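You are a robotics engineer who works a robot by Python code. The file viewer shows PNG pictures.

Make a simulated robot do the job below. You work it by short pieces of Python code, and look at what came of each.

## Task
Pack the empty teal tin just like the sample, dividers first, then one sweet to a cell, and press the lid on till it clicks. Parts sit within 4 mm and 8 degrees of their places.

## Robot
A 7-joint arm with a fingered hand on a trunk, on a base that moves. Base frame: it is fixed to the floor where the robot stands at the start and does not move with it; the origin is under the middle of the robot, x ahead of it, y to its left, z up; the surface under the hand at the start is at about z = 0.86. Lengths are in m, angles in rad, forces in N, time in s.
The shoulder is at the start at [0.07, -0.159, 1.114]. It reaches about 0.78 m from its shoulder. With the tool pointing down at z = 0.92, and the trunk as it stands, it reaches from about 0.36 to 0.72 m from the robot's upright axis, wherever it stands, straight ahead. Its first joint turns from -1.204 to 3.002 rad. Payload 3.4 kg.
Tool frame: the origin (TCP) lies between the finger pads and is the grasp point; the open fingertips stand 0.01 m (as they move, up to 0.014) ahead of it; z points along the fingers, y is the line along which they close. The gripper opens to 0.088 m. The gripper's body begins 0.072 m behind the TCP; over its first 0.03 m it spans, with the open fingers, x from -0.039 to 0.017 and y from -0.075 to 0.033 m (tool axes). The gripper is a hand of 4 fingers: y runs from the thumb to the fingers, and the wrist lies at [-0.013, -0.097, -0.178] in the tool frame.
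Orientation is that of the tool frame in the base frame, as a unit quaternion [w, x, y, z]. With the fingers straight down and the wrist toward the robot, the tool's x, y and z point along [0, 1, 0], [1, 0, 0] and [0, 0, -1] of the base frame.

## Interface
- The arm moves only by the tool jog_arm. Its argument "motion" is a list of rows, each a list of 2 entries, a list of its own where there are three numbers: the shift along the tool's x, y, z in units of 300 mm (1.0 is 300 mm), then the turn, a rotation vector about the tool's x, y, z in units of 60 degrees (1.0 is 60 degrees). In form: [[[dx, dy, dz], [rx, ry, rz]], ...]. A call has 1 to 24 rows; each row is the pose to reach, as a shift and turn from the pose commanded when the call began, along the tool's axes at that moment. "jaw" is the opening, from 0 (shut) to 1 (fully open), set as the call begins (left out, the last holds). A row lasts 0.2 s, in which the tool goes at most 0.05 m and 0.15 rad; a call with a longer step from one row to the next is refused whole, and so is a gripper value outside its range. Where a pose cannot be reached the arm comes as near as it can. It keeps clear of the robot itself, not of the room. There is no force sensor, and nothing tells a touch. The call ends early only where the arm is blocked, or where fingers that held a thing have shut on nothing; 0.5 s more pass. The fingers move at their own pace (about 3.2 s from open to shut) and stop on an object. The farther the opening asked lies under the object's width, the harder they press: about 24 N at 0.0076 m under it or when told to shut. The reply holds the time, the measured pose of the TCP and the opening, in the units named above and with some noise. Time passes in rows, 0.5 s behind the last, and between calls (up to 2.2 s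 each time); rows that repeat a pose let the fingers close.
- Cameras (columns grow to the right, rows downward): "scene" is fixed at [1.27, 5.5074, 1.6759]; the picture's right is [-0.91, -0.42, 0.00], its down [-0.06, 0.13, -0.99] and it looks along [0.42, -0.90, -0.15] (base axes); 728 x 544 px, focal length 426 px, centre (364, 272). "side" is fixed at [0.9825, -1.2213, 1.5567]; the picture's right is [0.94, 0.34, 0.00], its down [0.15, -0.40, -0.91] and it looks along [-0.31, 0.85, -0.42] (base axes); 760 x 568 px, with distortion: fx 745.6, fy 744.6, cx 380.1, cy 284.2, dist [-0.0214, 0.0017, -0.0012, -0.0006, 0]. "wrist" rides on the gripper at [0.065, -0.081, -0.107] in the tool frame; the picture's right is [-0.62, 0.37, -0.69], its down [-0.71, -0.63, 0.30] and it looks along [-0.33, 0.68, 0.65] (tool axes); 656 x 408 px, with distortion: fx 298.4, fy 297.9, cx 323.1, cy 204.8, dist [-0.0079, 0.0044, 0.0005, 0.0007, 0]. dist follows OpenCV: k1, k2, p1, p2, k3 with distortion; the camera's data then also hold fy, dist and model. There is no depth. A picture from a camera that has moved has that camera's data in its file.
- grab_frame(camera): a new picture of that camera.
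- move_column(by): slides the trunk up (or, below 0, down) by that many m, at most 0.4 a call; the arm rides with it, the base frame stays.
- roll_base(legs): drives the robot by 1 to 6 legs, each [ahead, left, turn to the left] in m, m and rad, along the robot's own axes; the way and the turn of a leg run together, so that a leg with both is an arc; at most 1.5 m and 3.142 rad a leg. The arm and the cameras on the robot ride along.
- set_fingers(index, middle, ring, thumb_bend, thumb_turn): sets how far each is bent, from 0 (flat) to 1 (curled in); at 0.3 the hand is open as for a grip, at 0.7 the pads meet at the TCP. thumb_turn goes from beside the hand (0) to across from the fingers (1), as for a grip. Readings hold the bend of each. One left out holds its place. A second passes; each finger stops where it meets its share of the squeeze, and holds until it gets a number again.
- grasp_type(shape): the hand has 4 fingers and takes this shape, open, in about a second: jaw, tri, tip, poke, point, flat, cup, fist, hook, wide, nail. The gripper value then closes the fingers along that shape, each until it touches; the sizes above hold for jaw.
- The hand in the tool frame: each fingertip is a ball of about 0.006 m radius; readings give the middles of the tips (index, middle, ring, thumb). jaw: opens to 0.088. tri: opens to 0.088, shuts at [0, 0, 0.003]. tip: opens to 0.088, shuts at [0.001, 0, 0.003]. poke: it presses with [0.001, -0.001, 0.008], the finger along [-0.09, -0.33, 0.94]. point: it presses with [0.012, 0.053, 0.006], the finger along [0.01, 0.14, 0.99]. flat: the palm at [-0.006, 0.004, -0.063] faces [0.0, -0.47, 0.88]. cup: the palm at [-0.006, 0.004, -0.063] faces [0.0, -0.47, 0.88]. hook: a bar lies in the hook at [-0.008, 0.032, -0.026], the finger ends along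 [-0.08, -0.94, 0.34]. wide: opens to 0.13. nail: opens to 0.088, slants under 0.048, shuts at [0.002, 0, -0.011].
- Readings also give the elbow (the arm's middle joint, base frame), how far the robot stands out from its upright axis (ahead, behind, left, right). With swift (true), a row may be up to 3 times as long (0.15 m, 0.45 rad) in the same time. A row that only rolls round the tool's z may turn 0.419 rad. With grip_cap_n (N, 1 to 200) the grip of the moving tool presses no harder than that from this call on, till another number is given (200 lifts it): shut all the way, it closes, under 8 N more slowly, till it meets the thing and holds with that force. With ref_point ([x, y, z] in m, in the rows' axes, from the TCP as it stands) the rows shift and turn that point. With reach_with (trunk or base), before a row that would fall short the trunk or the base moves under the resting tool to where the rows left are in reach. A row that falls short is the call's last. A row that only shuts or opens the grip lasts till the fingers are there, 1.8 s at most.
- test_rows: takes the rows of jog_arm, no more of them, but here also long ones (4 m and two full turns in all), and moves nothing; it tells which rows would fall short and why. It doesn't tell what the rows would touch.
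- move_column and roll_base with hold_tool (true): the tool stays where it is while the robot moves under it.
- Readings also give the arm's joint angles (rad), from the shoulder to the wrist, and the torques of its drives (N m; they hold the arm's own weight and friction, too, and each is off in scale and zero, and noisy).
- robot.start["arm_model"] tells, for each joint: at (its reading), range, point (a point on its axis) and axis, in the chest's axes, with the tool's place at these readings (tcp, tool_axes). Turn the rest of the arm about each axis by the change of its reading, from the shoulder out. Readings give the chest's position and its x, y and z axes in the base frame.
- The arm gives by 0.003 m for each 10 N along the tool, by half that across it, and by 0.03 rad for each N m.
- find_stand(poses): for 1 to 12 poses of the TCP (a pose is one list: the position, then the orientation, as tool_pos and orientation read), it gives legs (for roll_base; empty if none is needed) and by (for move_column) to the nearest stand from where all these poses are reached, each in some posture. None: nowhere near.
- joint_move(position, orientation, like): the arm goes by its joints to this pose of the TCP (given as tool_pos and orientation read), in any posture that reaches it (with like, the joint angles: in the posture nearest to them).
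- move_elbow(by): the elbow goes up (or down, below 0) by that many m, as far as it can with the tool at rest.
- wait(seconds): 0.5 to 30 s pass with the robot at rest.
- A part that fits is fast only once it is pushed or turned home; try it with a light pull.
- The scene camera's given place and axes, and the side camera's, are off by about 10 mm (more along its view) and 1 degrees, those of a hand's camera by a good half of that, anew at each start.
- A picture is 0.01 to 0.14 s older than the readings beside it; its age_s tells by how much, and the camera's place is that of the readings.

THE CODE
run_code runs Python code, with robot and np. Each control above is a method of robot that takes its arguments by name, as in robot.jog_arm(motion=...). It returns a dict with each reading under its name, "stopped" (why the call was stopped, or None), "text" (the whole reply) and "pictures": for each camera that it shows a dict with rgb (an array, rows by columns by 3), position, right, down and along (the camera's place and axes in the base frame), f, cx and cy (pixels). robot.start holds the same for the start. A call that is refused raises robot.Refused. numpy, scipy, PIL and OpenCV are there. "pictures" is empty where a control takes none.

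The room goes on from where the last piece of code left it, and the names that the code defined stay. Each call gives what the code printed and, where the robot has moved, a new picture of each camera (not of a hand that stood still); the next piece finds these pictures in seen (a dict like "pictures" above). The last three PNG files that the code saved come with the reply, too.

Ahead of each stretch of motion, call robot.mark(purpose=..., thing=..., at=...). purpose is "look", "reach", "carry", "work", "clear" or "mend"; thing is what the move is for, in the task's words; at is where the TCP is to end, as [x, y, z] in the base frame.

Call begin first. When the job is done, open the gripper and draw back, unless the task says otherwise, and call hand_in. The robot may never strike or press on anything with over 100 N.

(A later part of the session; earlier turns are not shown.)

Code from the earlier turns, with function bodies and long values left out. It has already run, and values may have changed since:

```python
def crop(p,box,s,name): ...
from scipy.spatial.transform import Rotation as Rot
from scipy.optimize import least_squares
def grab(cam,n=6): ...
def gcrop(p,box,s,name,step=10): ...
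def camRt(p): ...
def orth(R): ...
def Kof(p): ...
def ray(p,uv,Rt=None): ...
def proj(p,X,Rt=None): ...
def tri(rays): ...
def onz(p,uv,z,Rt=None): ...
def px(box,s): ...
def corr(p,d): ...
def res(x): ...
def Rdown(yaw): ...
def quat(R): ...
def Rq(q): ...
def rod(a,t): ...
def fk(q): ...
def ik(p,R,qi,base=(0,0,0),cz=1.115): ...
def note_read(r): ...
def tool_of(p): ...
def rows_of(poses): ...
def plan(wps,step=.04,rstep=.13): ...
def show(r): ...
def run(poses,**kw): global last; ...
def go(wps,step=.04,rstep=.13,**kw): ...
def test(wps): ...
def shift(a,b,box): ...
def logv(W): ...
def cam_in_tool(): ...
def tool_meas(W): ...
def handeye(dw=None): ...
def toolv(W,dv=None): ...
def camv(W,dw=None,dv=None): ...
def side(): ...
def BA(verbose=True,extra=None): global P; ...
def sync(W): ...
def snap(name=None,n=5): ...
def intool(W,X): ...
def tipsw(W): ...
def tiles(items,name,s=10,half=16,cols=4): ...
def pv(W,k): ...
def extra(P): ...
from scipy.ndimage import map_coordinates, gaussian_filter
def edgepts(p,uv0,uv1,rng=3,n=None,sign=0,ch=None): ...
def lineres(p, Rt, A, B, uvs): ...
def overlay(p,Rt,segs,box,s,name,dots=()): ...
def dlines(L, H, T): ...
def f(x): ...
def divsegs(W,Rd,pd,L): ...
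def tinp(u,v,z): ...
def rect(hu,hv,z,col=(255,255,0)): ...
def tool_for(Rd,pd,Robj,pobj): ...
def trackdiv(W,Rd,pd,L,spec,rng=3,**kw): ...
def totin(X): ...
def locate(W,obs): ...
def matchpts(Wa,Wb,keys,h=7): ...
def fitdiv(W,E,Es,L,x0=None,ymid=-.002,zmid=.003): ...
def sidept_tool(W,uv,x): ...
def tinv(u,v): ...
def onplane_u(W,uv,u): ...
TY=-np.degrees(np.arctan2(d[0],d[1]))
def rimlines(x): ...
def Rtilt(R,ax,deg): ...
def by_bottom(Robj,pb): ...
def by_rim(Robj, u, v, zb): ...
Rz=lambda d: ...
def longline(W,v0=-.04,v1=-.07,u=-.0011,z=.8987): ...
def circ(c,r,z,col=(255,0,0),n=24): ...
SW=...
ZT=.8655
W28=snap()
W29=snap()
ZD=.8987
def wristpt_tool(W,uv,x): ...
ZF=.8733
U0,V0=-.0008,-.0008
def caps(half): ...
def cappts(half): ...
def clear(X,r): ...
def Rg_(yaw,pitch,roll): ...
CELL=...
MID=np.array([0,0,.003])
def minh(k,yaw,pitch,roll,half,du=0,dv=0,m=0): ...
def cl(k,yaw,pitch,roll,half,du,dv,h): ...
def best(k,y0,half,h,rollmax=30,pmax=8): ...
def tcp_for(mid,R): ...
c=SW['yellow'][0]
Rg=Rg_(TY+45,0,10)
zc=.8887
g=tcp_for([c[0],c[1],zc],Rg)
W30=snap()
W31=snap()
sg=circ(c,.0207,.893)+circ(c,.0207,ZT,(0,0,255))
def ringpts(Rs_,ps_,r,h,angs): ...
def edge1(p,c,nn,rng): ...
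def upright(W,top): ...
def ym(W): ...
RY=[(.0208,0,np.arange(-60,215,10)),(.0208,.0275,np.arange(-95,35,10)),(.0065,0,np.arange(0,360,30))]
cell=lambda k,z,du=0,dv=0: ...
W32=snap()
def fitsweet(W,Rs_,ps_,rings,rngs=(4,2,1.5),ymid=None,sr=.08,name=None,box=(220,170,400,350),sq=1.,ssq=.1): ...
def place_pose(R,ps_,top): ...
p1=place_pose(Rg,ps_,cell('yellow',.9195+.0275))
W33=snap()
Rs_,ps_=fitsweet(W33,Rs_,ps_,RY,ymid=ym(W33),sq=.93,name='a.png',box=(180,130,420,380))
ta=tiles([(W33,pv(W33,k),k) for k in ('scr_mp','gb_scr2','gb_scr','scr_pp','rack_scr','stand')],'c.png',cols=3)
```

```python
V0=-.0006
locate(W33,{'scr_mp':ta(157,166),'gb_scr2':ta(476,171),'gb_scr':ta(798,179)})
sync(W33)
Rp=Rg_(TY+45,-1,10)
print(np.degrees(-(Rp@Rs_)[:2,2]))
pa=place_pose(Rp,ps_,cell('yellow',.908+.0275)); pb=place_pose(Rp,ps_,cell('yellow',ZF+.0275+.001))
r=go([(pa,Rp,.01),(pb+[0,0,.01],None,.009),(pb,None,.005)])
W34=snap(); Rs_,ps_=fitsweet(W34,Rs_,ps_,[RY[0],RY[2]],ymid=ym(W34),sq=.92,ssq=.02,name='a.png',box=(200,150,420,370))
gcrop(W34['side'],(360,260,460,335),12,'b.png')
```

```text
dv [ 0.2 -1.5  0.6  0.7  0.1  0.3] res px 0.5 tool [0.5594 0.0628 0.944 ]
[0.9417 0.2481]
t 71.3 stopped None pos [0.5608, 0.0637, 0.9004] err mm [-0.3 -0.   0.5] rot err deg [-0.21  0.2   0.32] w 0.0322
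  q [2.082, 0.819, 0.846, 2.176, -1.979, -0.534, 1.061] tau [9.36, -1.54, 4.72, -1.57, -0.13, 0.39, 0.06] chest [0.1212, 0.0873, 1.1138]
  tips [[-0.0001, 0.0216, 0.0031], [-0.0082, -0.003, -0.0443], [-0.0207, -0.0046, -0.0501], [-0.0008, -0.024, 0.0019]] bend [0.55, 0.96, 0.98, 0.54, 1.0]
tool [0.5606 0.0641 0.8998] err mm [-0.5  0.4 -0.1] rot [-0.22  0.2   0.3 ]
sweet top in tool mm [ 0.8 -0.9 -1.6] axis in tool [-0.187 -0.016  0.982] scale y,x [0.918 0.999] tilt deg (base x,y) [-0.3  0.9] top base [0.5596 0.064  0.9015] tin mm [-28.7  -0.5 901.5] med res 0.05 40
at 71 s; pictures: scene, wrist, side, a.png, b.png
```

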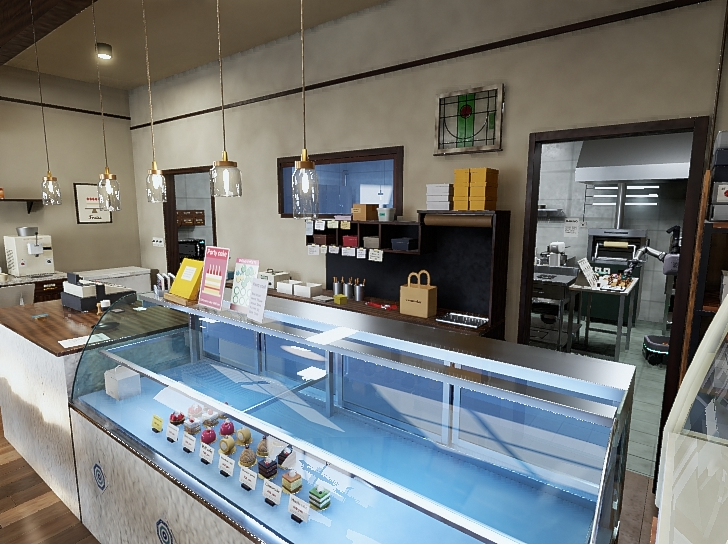

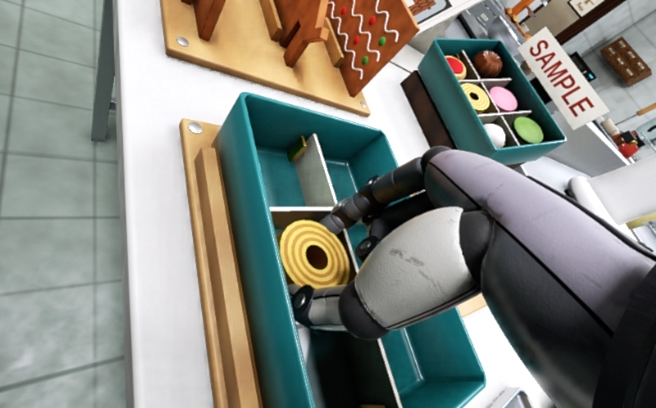

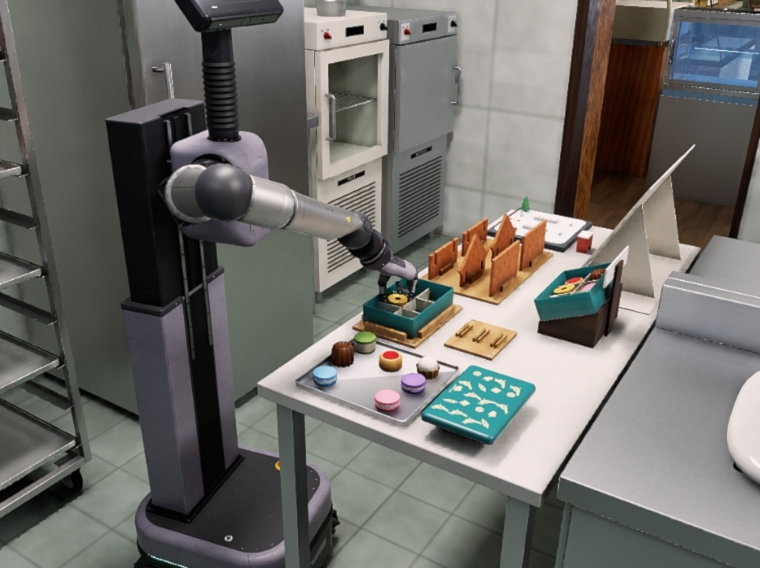

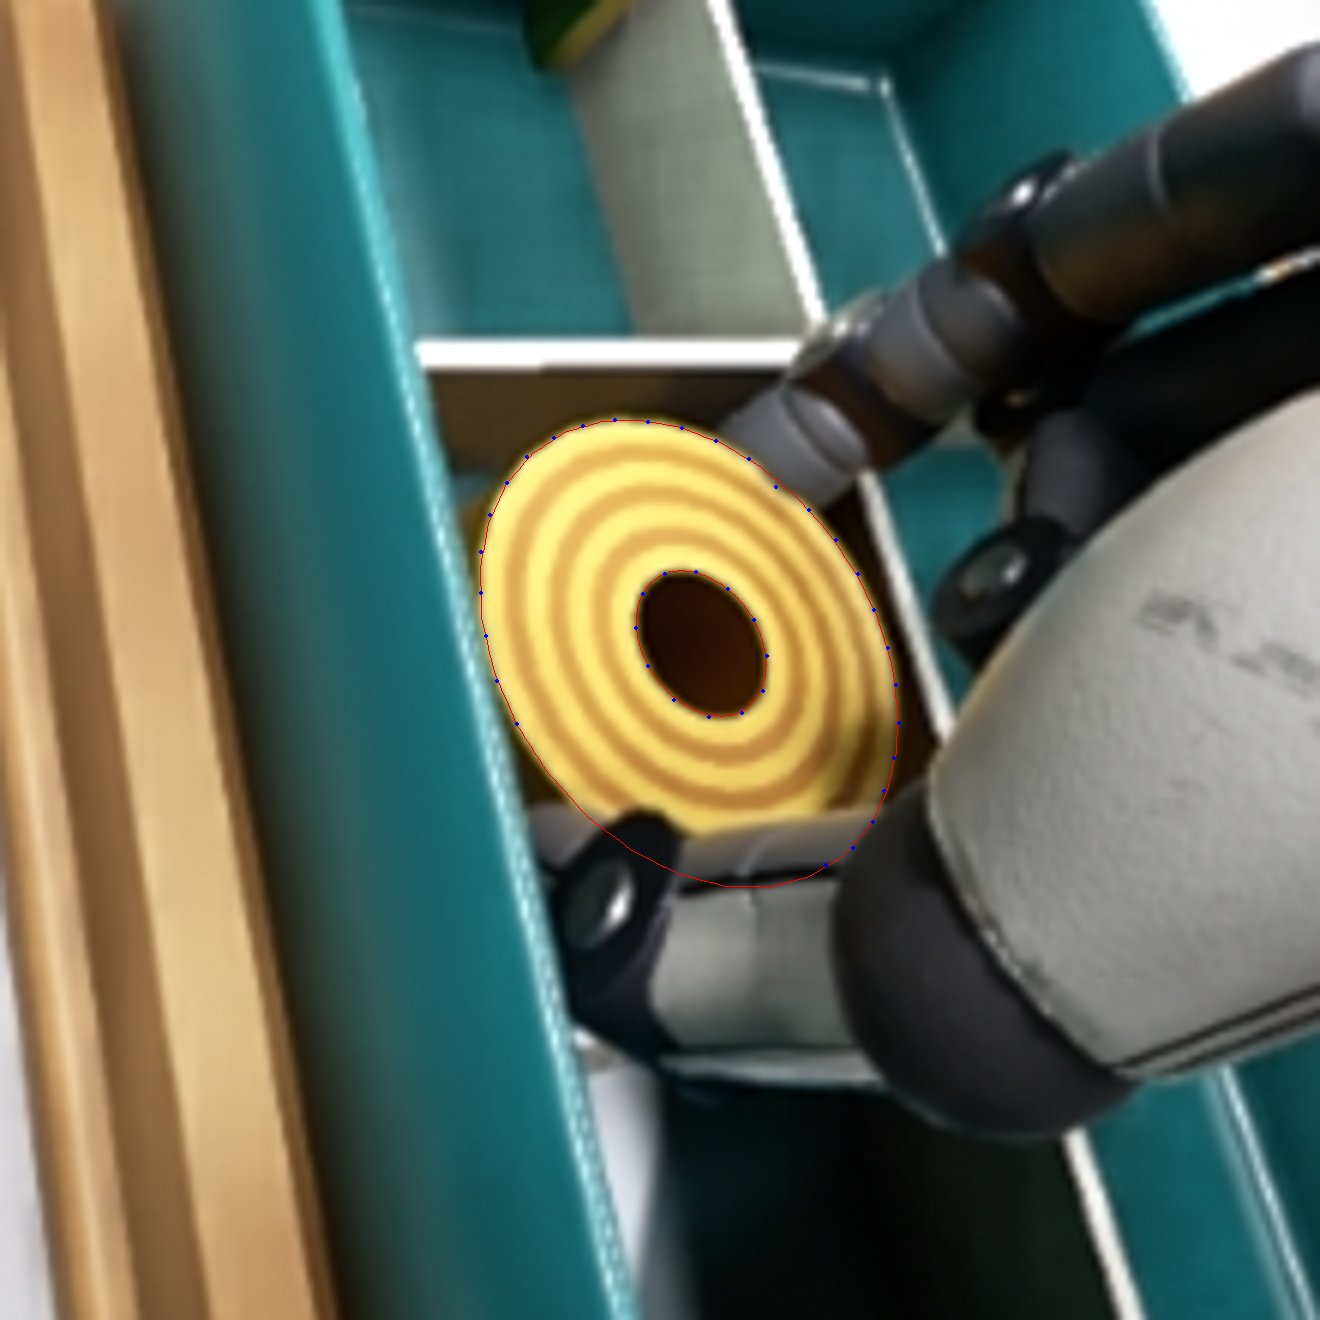

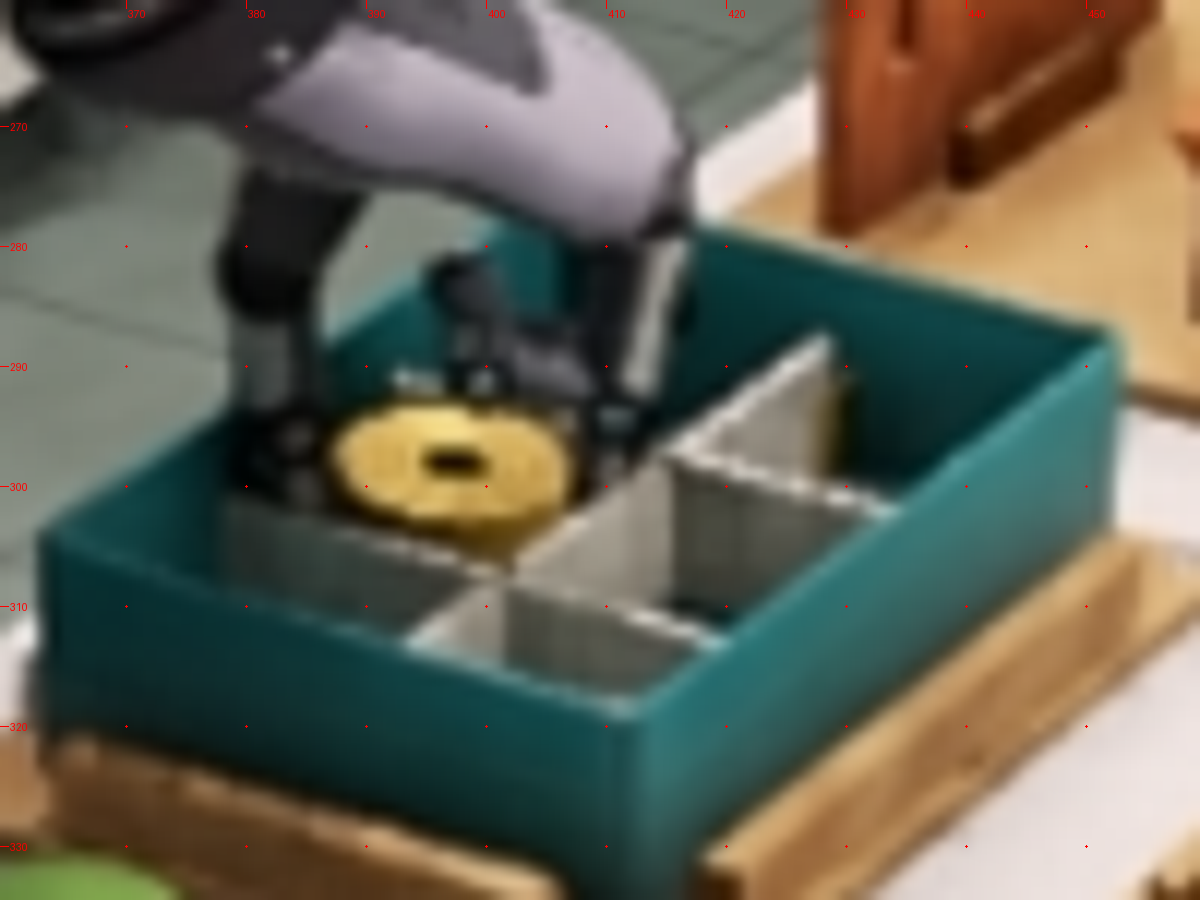

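```python
robot.mark(purpose='clear',thing='yellow ring cake',at=(pb+[0,0,.05]).tolist())
r=go([(pb,None)],jaw=.46)
W35=snap(); R2,p2=fitsweet(W35,Rs_,ps_,[RY[0],RY[2]],sq=.98,ssq=.03,sr=.02,name='a.png',box=(200,150,420,370))
```

```text
t 72.7 stopped None pos [0.5619, 0.0643, 0.898] err mm [ 0.8  0.6 -1.9] rot err deg [-0.25  0.35  0.33] w 0.0393
  q [2.08, 0.815, 0.846, 2.175, -1.977, -0.534, 1.063] tau [9.68, -2.57, 4.51, -1.4, 0.19, 0.36, -0.01] chest [0.1216, 0.0871, 1.1134]
  tips [[0.0003, 0.0261, 0.0044], [-0.0082, -0.003, -0.0443], [-0.0207, -0.0046, -0.0501], [-0.0005, -0.0276, 0.0019]] bend [0.51, 0.96, 0.98, 0.52, 1.0]
tool [0.5619 0.0644 0.8981] err mm [ 0.8  0.7 -1.8] rot [-0.26  0.31  0.37]
sweet top in tool mm [ 0.8 -0.9 -2.3] axis in tool [-0.175 -0.016  0.984] scale y,x [1.005 1.009] tilt deg (base x,y) [0.2 0.3] top base [0.561  0.0642 0.9005] tin mm [-27.3   0.  900.5] med res 0.24 40
at 73 s; pictures: scene, wrist, side, a.png
```

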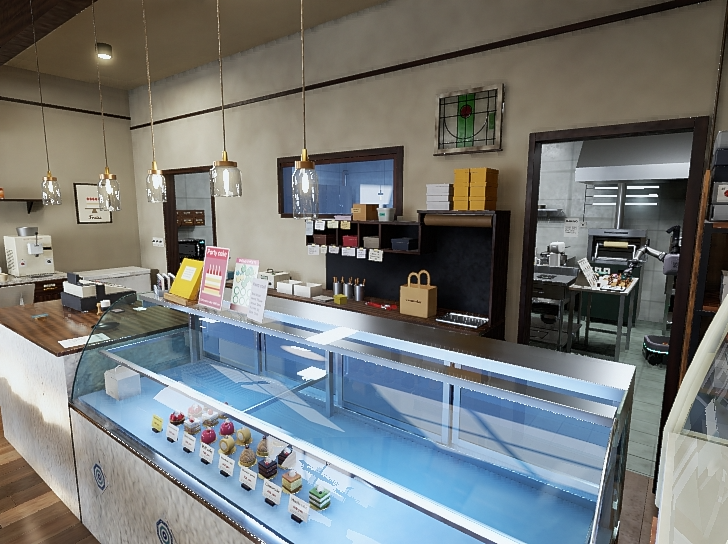

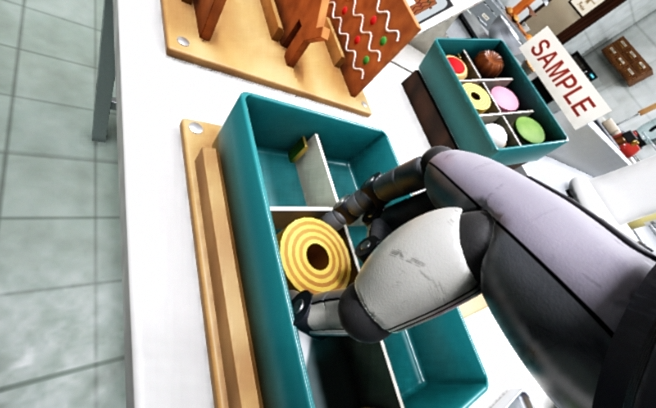

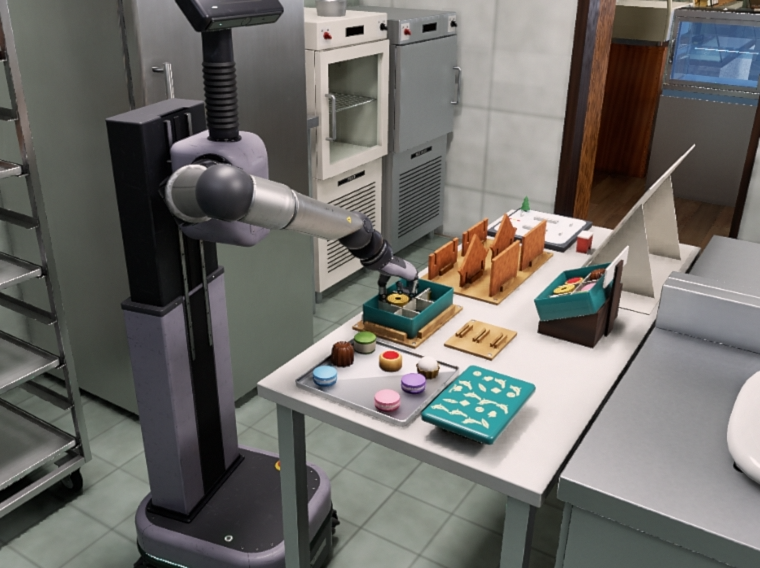

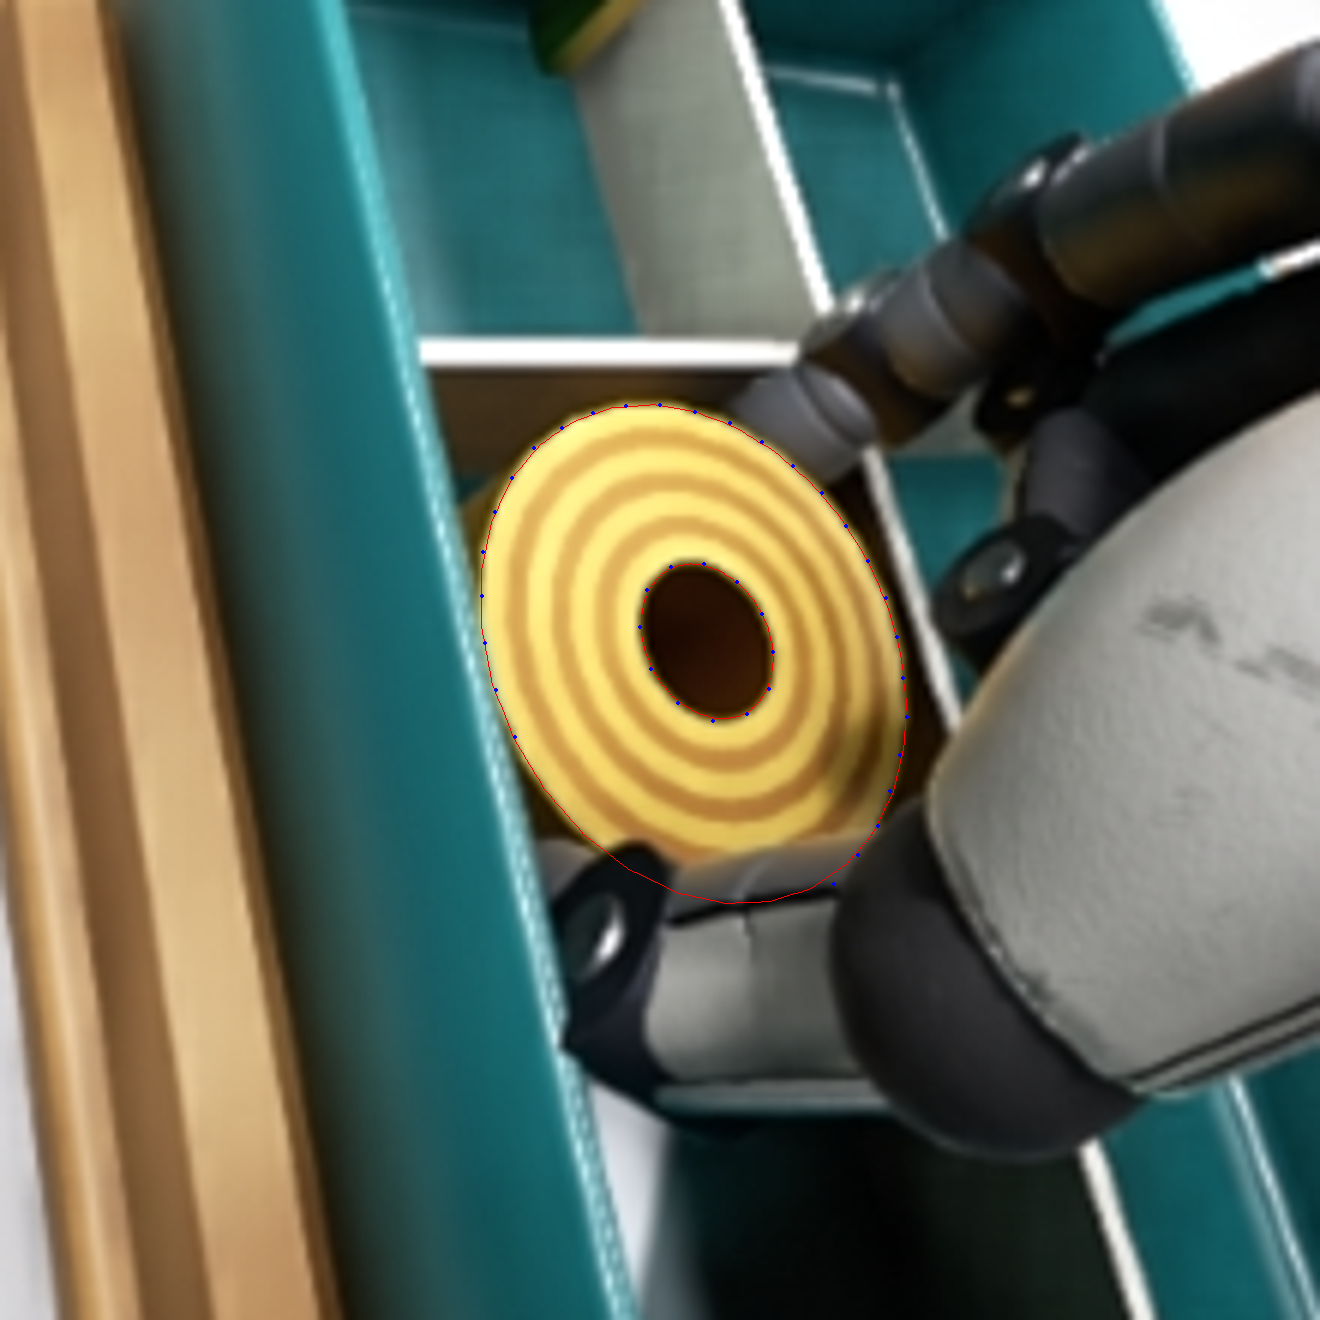

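```python
r=go([(pb+[0,0,.004],None),(pb+[0,0,.012],None),(pb+[0,0,.03],None),(pb+[0,-.005,.055],None)],jaw=.5)
W36=snap()
def checksweet(W,k,H,rings,name=None,box=(160,170,380,390)):
    R_,p_=upright(W,cell(k,ZF+H)); R_,p_=fitsweet(W,R_,p_,rings,rngs=(5,2.5,1.5),sr=.01,ssq=.01,name=name,box=box)
    Rt_,pt=toolv(W); X=Rt_@p_+pt; o=camv(W)[1]; X=o+(X-o)*(ZF+H-o[2])/(X[2]-o[2]); print(k,'off its place (u,v) mm',np.round((totin(X)-totin(cell(k,0)))[:2]*1000,1))
locate(W36,matchpts(W33,W36,W33['obs']))
checksweet(W36,'yellow',.0275,[(.0208,0,np.arange(0,360,10)),RY[2]],'a.png')
sync(W36)
c=SW['jam'][0]; Rg=Rg_(TY+44,-4,17); g=tcp_for([c[0],c[1],.8828],Rg)
robot.mark(purpose='reach',thing='jam biscuit',at=g.tolist())
r=go([([.575,.01,.962],None),([g[0]-.005,g[1]+.02,.95],Rg),(g+[0,0,.028],None,.025)],jaw=.6)
W37=snap()
sg=sum([circ(c_,r_,z)+circ(c_,r_,ZT,(0,0,255)) for k,(c_,r_,z) in SW.items() if k in('jam','white','purple')],[])
overlay(W37,camv(W37),sg,(200,150,420,370),6,'b.png')
ta=tiles([(W37,pv(W37,k),k) for k in ('scr_pm','rack_scr2','rack_scr','stand')],'c.png')
```

```text
t 74.2 stopped None pos [0.5627, 0.0591, 0.9536] err mm [ 1.6  0.4 -1.3] rot err deg [-0.21  0.2   0.32] w 0.0455
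  q [2.231, 0.857, 0.885, 2.185, -1.684, -0.602, 0.864] tau [10.09, -2.09, 5.18, -2.46, 0.04, 0.33, -0.05] chest [0.1214, 0.0876, 1.1141]
  tips [[0.0001, 0.028, 0.0032], [-0.0083, -0.0033, -0.0413], [-0.0211, -0.0059, -0.0472], [-0.0006, -0.0297, 0.0022]] bend [0.49, 0.94, 0.96, 0.49, 1.0]
tool [0.5614 0.0589 0.9546] err mm [ 0.3  0.2 -0.3] rot [-0.26  0.24  0.27]
dv [ 0.5 -1.5 -0.6  1.4 -0.   0.5] res px 0.28 tool [0.5628 0.0588 0.9551]
sweet top in tool mm [-4.1  0.1 53. ] axis in tool [-0.171 -0.012  0.985] scale y,x [1.003 1.004] tilt deg (base x,y) [-0.  -0.1] top base [0.5607 0.0635 0.9022] tin mm [-27.5  -0.7 902.2] med res 0.06 45
yellow off its place (u,v) mm [1.8 0.2]
t 76.4 stopped None pos [0.6154, -0.138, 0.9127] err mm [ 0.4 -1.9 -1. ] rot err deg [0.44 0.14 0.12] w 0.0514
  q [2.059, 1.295, 0.86, 1.758, -0.939, -0.686, -0.37] tau [8.31, -4.89, 5.45, -1.88, 0.26, 0.41, -0.02] chest [0.1217, 0.0876, 1.1134]
  tips [[0.001, 0.0313, 0.0027], [-0.0075, -0.003, -0.0399], [-0.0211, -0.0059, -0.0472], [0.0002, -0.0328, 0.0017]] bend [0.46, 0.93, 0.95, 0.48, 1.0]
tool [ 0.6152 -0.1386  0.9128] err mm [ 0.2 -2.5 -0.9] rot [0.34 0.16 0.15]
at 76 s; pictures: scene, wrist, side, a.png, b.png, c.png
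```

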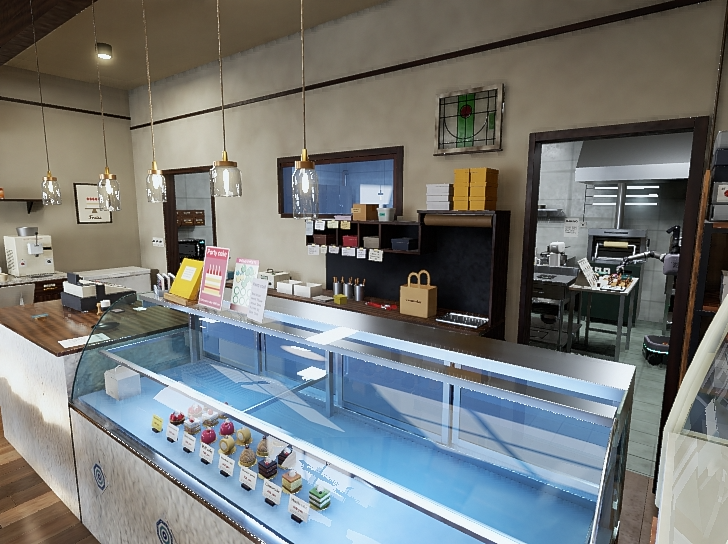

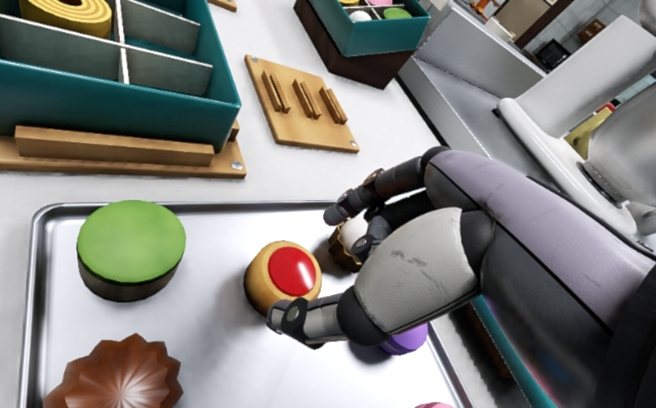

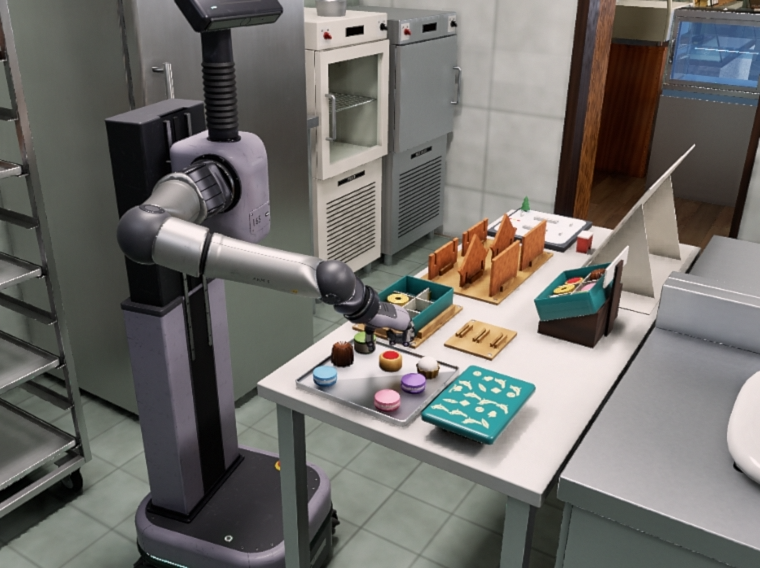

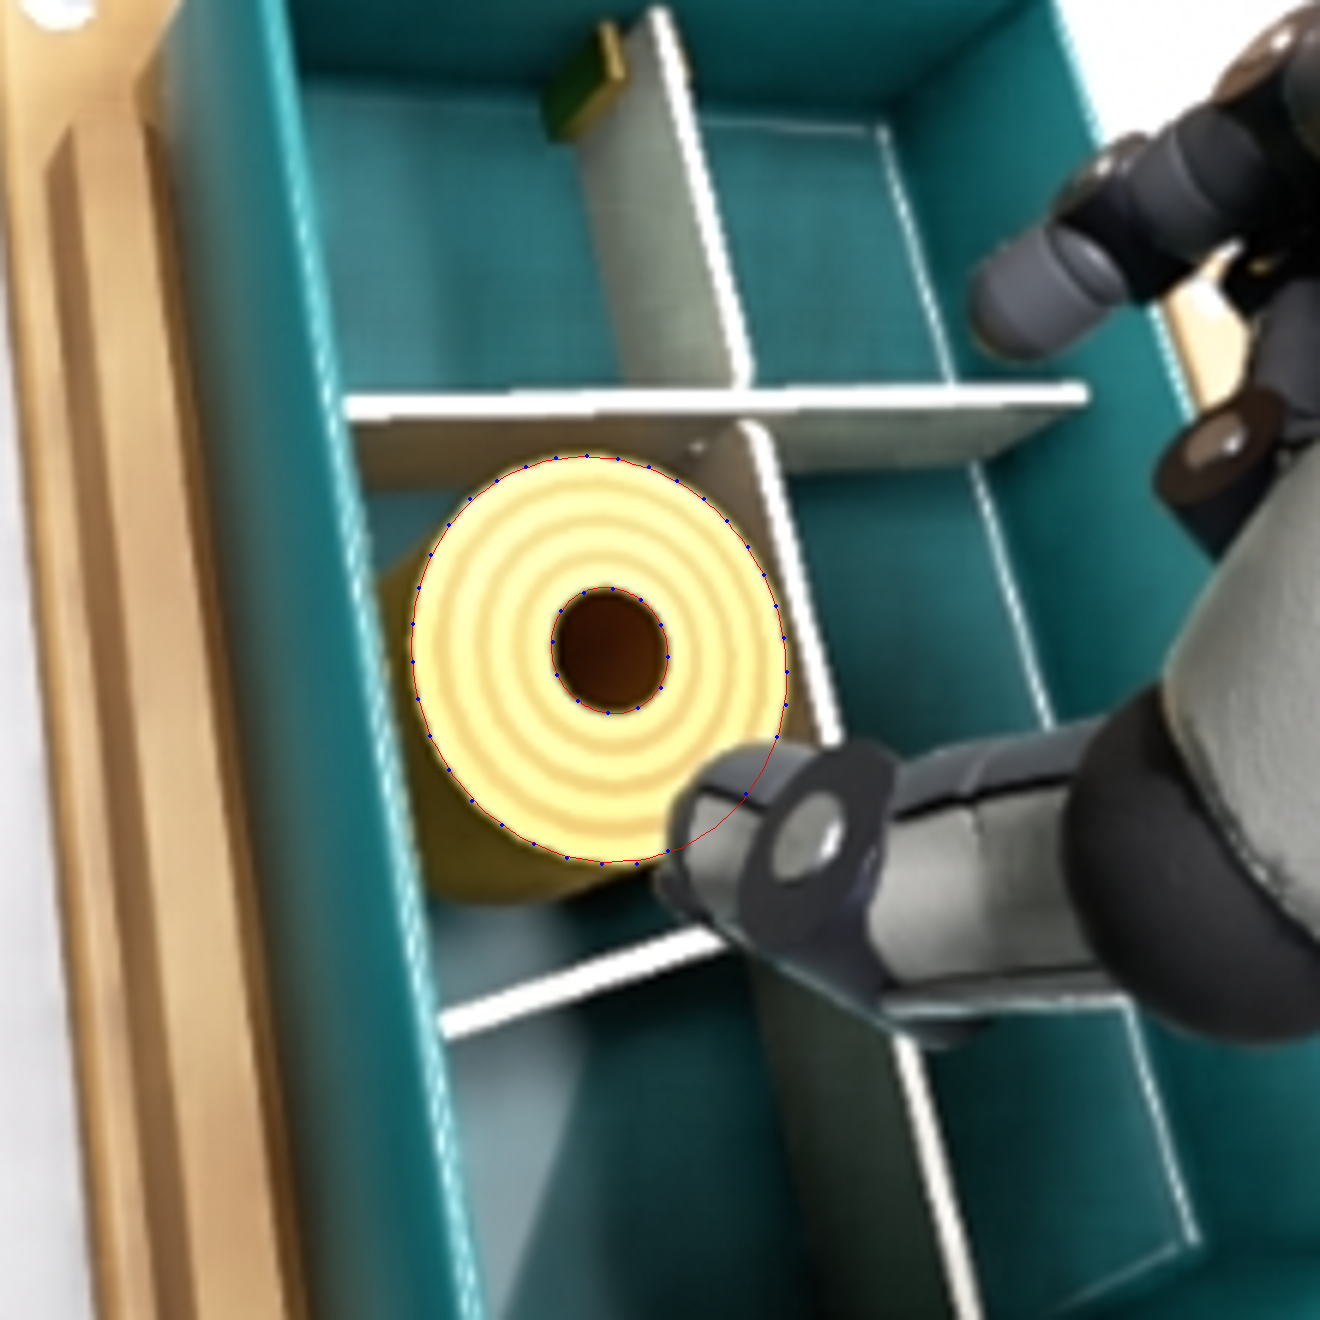

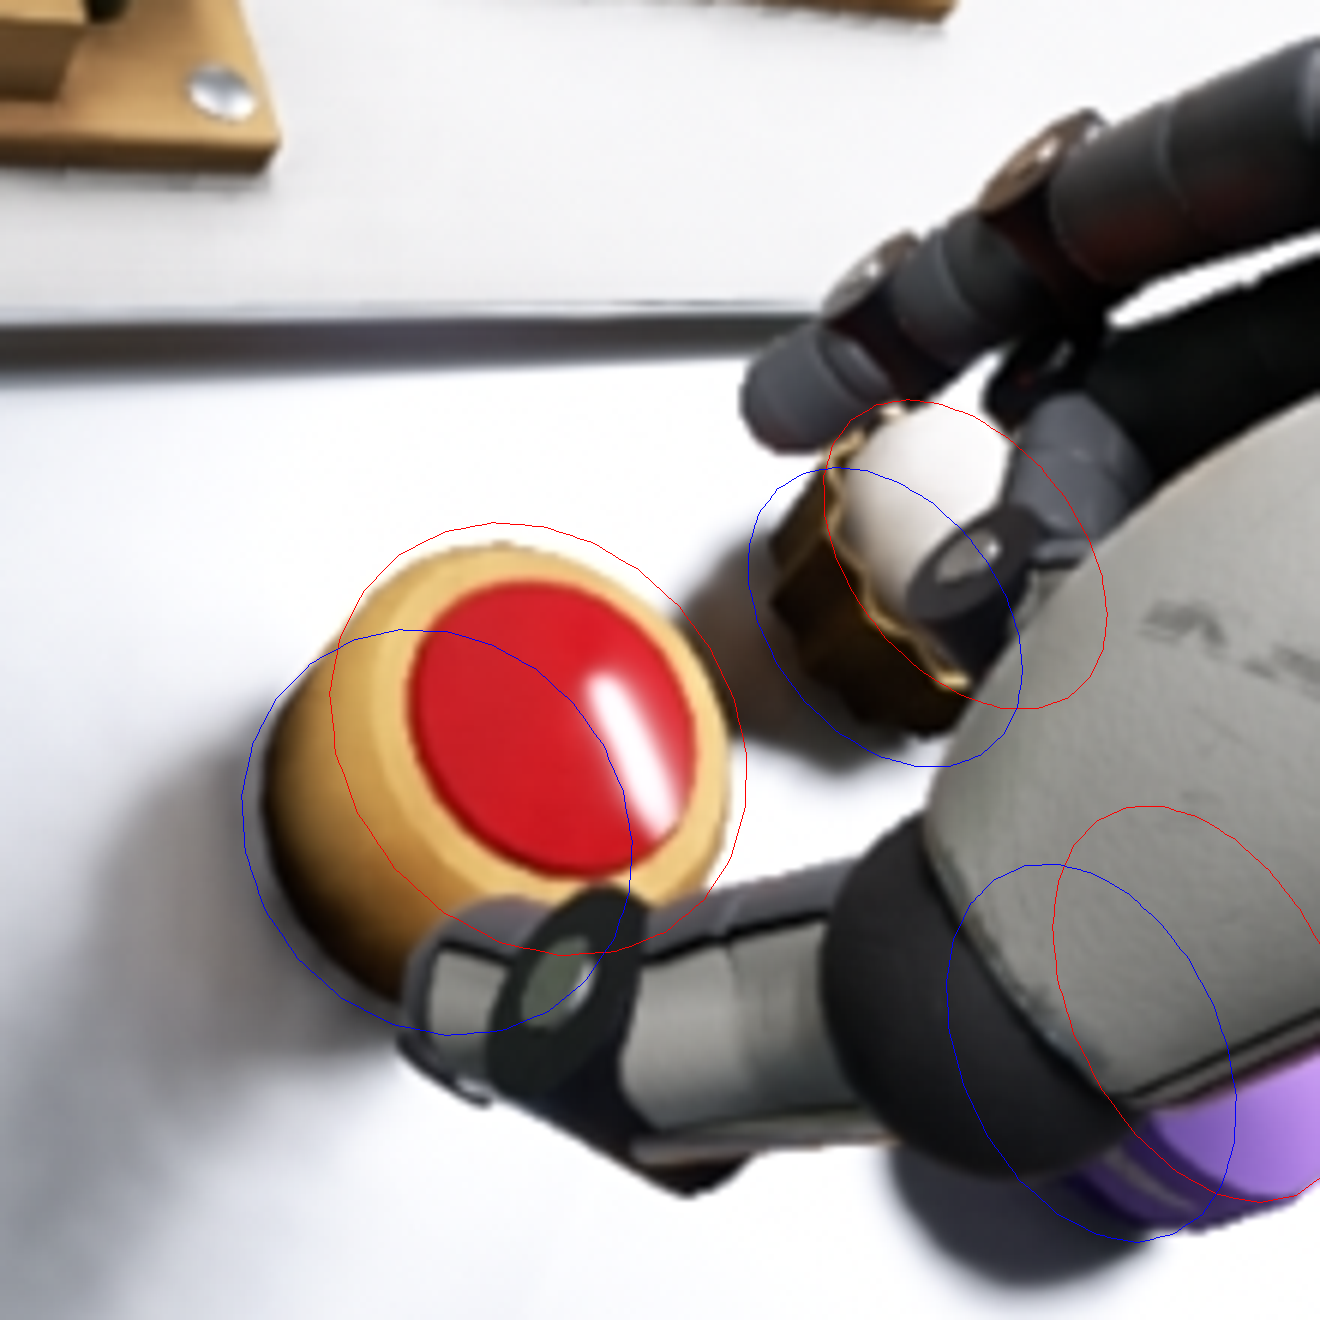

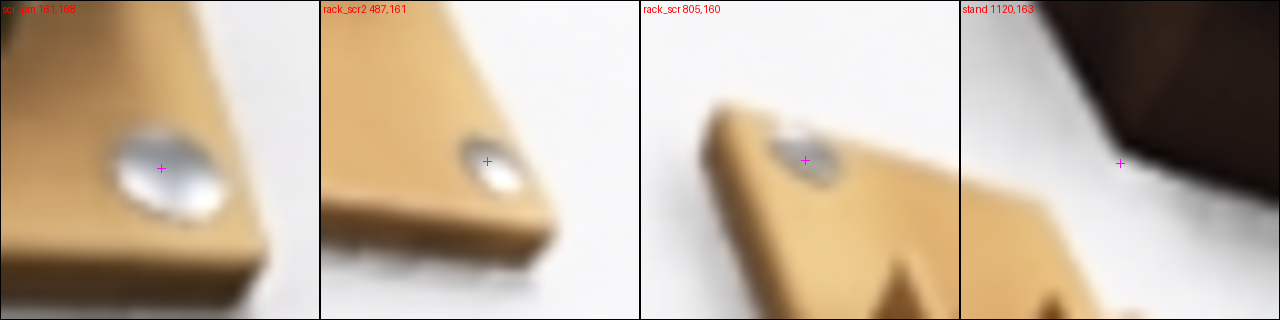

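```python
def ridge(W,A,B,z=ZD,n=8,rng=7):
    out=[]; im=W['rgb'].astype(float).min(2); uv=proj(W,np.array([A,B]),camv(W)); d=(uv[1]-uv[0])/np.linalg.norm(uv[1]-uv[0]); nn=np.array([-d[1],d[0]]); ts=np.arange(-rng,rng+.01,.25)
    for f in np.linspace(0,1,n):
        c=proj(W,A+(B-A)*f,camv(W))[0]; q=c+ts[:,None]*nn
        if not(5<c[0]<650 and 5<c[1]<402): continue
        pr=map_coordinates(im,[q[:,1],q[:,0]],order=1,mode='nearest')
        if pr.max()>170 and max(pr[0],pr[-1])<.75*pr.max():
            w=np.clip(pr-.8*pr.max(),0,None); out.append(totin(onz(W,c+nn*(w*ts).sum()/w.sum(),z,camv(W))))
    return np.array(out)
def grid(W):
    s=''
    for nm,A,B,i in [('long v+',(U0,.035),(U0,.075),0),('long mid',(U0,-.02),(U0,.02),0),('long v-',(U0,-.035),(U0,-.072),0),('s+ near',(-.04,.027),(-.008,.027),1),('s+ far',(.008,.027),(.05,.027),1),('s- near',(-.04,-.029),(-.008,-.029),1),('s- far',(.008,-.029),(.05,-.029),1)]:
        o=ridge(W,tinp(*A,ZD),tinp(*B,ZD))
        if len(o)>2: s+='%s %.1f (%d); '%(nm,np.median(o[:,i])*1000,len(o))
    print(s)
for W in (W28,W33,W36): grid(W)
locate(W37,{'scr_pm':ta(170,173),'rack_scr2':ta(492,166),'rack_scr':ta(807,155),'stand':ta(1119,156)}); grid(W37)
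tiles([(W['side'],(408,300),'') for W in (W30,W37)],'a.png',11,32,2);
```

```text
long v+ -0.6 (8); long mid -0.6 (8); long v- -0.5 (8); s+ near 26.5 (8); s+ far 27.4 (8); s- near -28.9 (8); s- far -29.2 (8); 
long v+ -0.2 (7); long v- -0.1 (7); s+ near 26.0 (5); s- near -29.6 (5); 
long v+ -1.3 (8); long mid -1.2 (6); long v- -1.2 (6); s+ near 27.5 (8); s+ far 25.5 (8); s- near -30.4 (5); 
dv [-1.2  0.3 -1.7 -0.2  0.6 -0.2] res px 0.49 tool [ 0.615  -0.1381  0.9126]
long mid -1.4 (7); long v- -1.5 (6); s+ far 26.8 (6); s- near -28.6 (8); s- far -26.6 (8);
at 76 s; pictures: a.png
```

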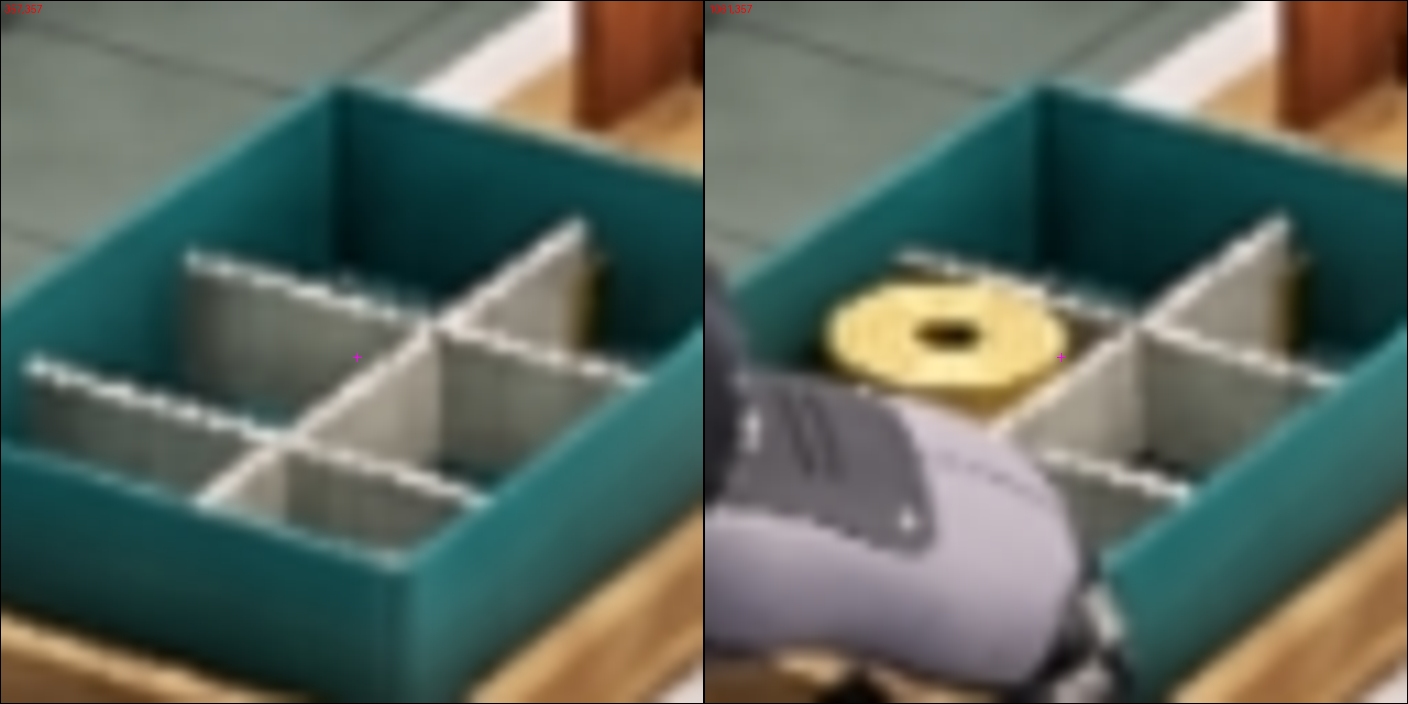

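```python
RJ=[(.0145,0.0003,np.arange(0,360,12))]
R_,p_=upright(W37,[c[0],c[1],.8893]); R_,p_=fitsweet(W37,R_,p_,RJ,sr=.005,ssq=.03)
sync(W37)
r=go([(g+[0,0,.014],Rg,.014),(g,None,.007)])
W38=snap(); R_,p_=upright(W38,[c[0],c[1],.8893]); Rs_,ps_=fitsweet(W38,R_,p_,RJ,sr=.005,ssq=.03)
r=go([(g,None)],jaw=0,grip_cap_n=2.5)
W39=snap(); Rs_,ps_=fitsweet(W39,Rs_,ps_,RJ,ymid=ym(W39),sr=.03,name='a.png')
gcrop(W39['side'],(350,310,440,390),10,'c.png',5)
```

```text
sweet top in tool mm [-4.2  0.1 22.6] axis in tool [-0.298 -0.069  0.952] scale y,x [1.013 1.006] tilt deg (base x,y) [-0.  0.] top base [ 0.615  -0.1349  0.8898] tin mm [  68.7 -182.6  889.8] med res 0.08 28
t 77.5 stopped None pos [0.6145, -0.1348, 0.8855] err mm [-0.5  1.3 -0.2] rot err deg [-0.19 -0.02  0.03] w 0.0514
  q [2.0, 1.269, 0.841, 1.751, -0.925, -0.609, -0.412] tau [8.42, -3.07, 5.42, -1.87, 0.38, 0.37, -0.05] chest [0.1217, 0.0877, 1.1134]
  tips [[0.001, 0.0313, 0.0027], [-0.0075, -0.003, -0.0399], [-0.0211, -0.0059, -0.0472], [0.0002, -0.0328, 0.0017]] bend [0.46, 0.93, 0.95, 0.48, 1.0]
tool [ 0.6144 -0.1343  0.8857] err mm [-0.6  1.8  0.1] rot [-0.22 -0.01  0.14]
sweet top in tool mm [ 0.7 -0.5 -3.8] axis in tool [-0.289 -0.068  0.955] scale y,x [1.018 1.006] tilt deg (base x,y) [-0.  0.] top base [ 0.614  -0.1351  0.8895] tin mm [  67.8 -183.   889.5] med res 0.13 30
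t 78.9 stopped None pos [0.6146, -0.1352, 0.8854] err mm [-0.4  0.9 -0.3] rot err deg [-0.19 -0.02  0.03] w 0.0365
  q [2.0, 1.271, 0.841, 1.751, -0.925, -0.609, -0.412] tau [8.66, -3.86, 5.89, -1.52, 0.33, 0.34, 0.02] chest [0.1217, 0.0876, 1.1134]
  tips [[-0.0002, 0.0236, 0.0027], [-0.0081, -0.0029, -0.042], [-0.0209, -0.0064, -0.05], [0.0001, -0.0261, 0.0015]] bend [0.54, 0.96, 0.98, 0.51, 1.0]
tool [ 0.6145 -0.1347  0.8856] err mm [-0.5  1.4 -0. ] rot [-0.22 -0.02  0.12]
sweet top in tool mm [ 0.8 -0.4 -4. ] axis in tool [-0.292 -0.067  0.954] scale y,x [1.004 1.003] tilt deg (base x,y) [-0.2  0.1] top base [ 0.6141 -0.1355  0.8897] tin mm [  68.  -183.3  889.7] med res 0.14 30
at 79 s; pictures: scene, wrist, side, a.png, c.png
```

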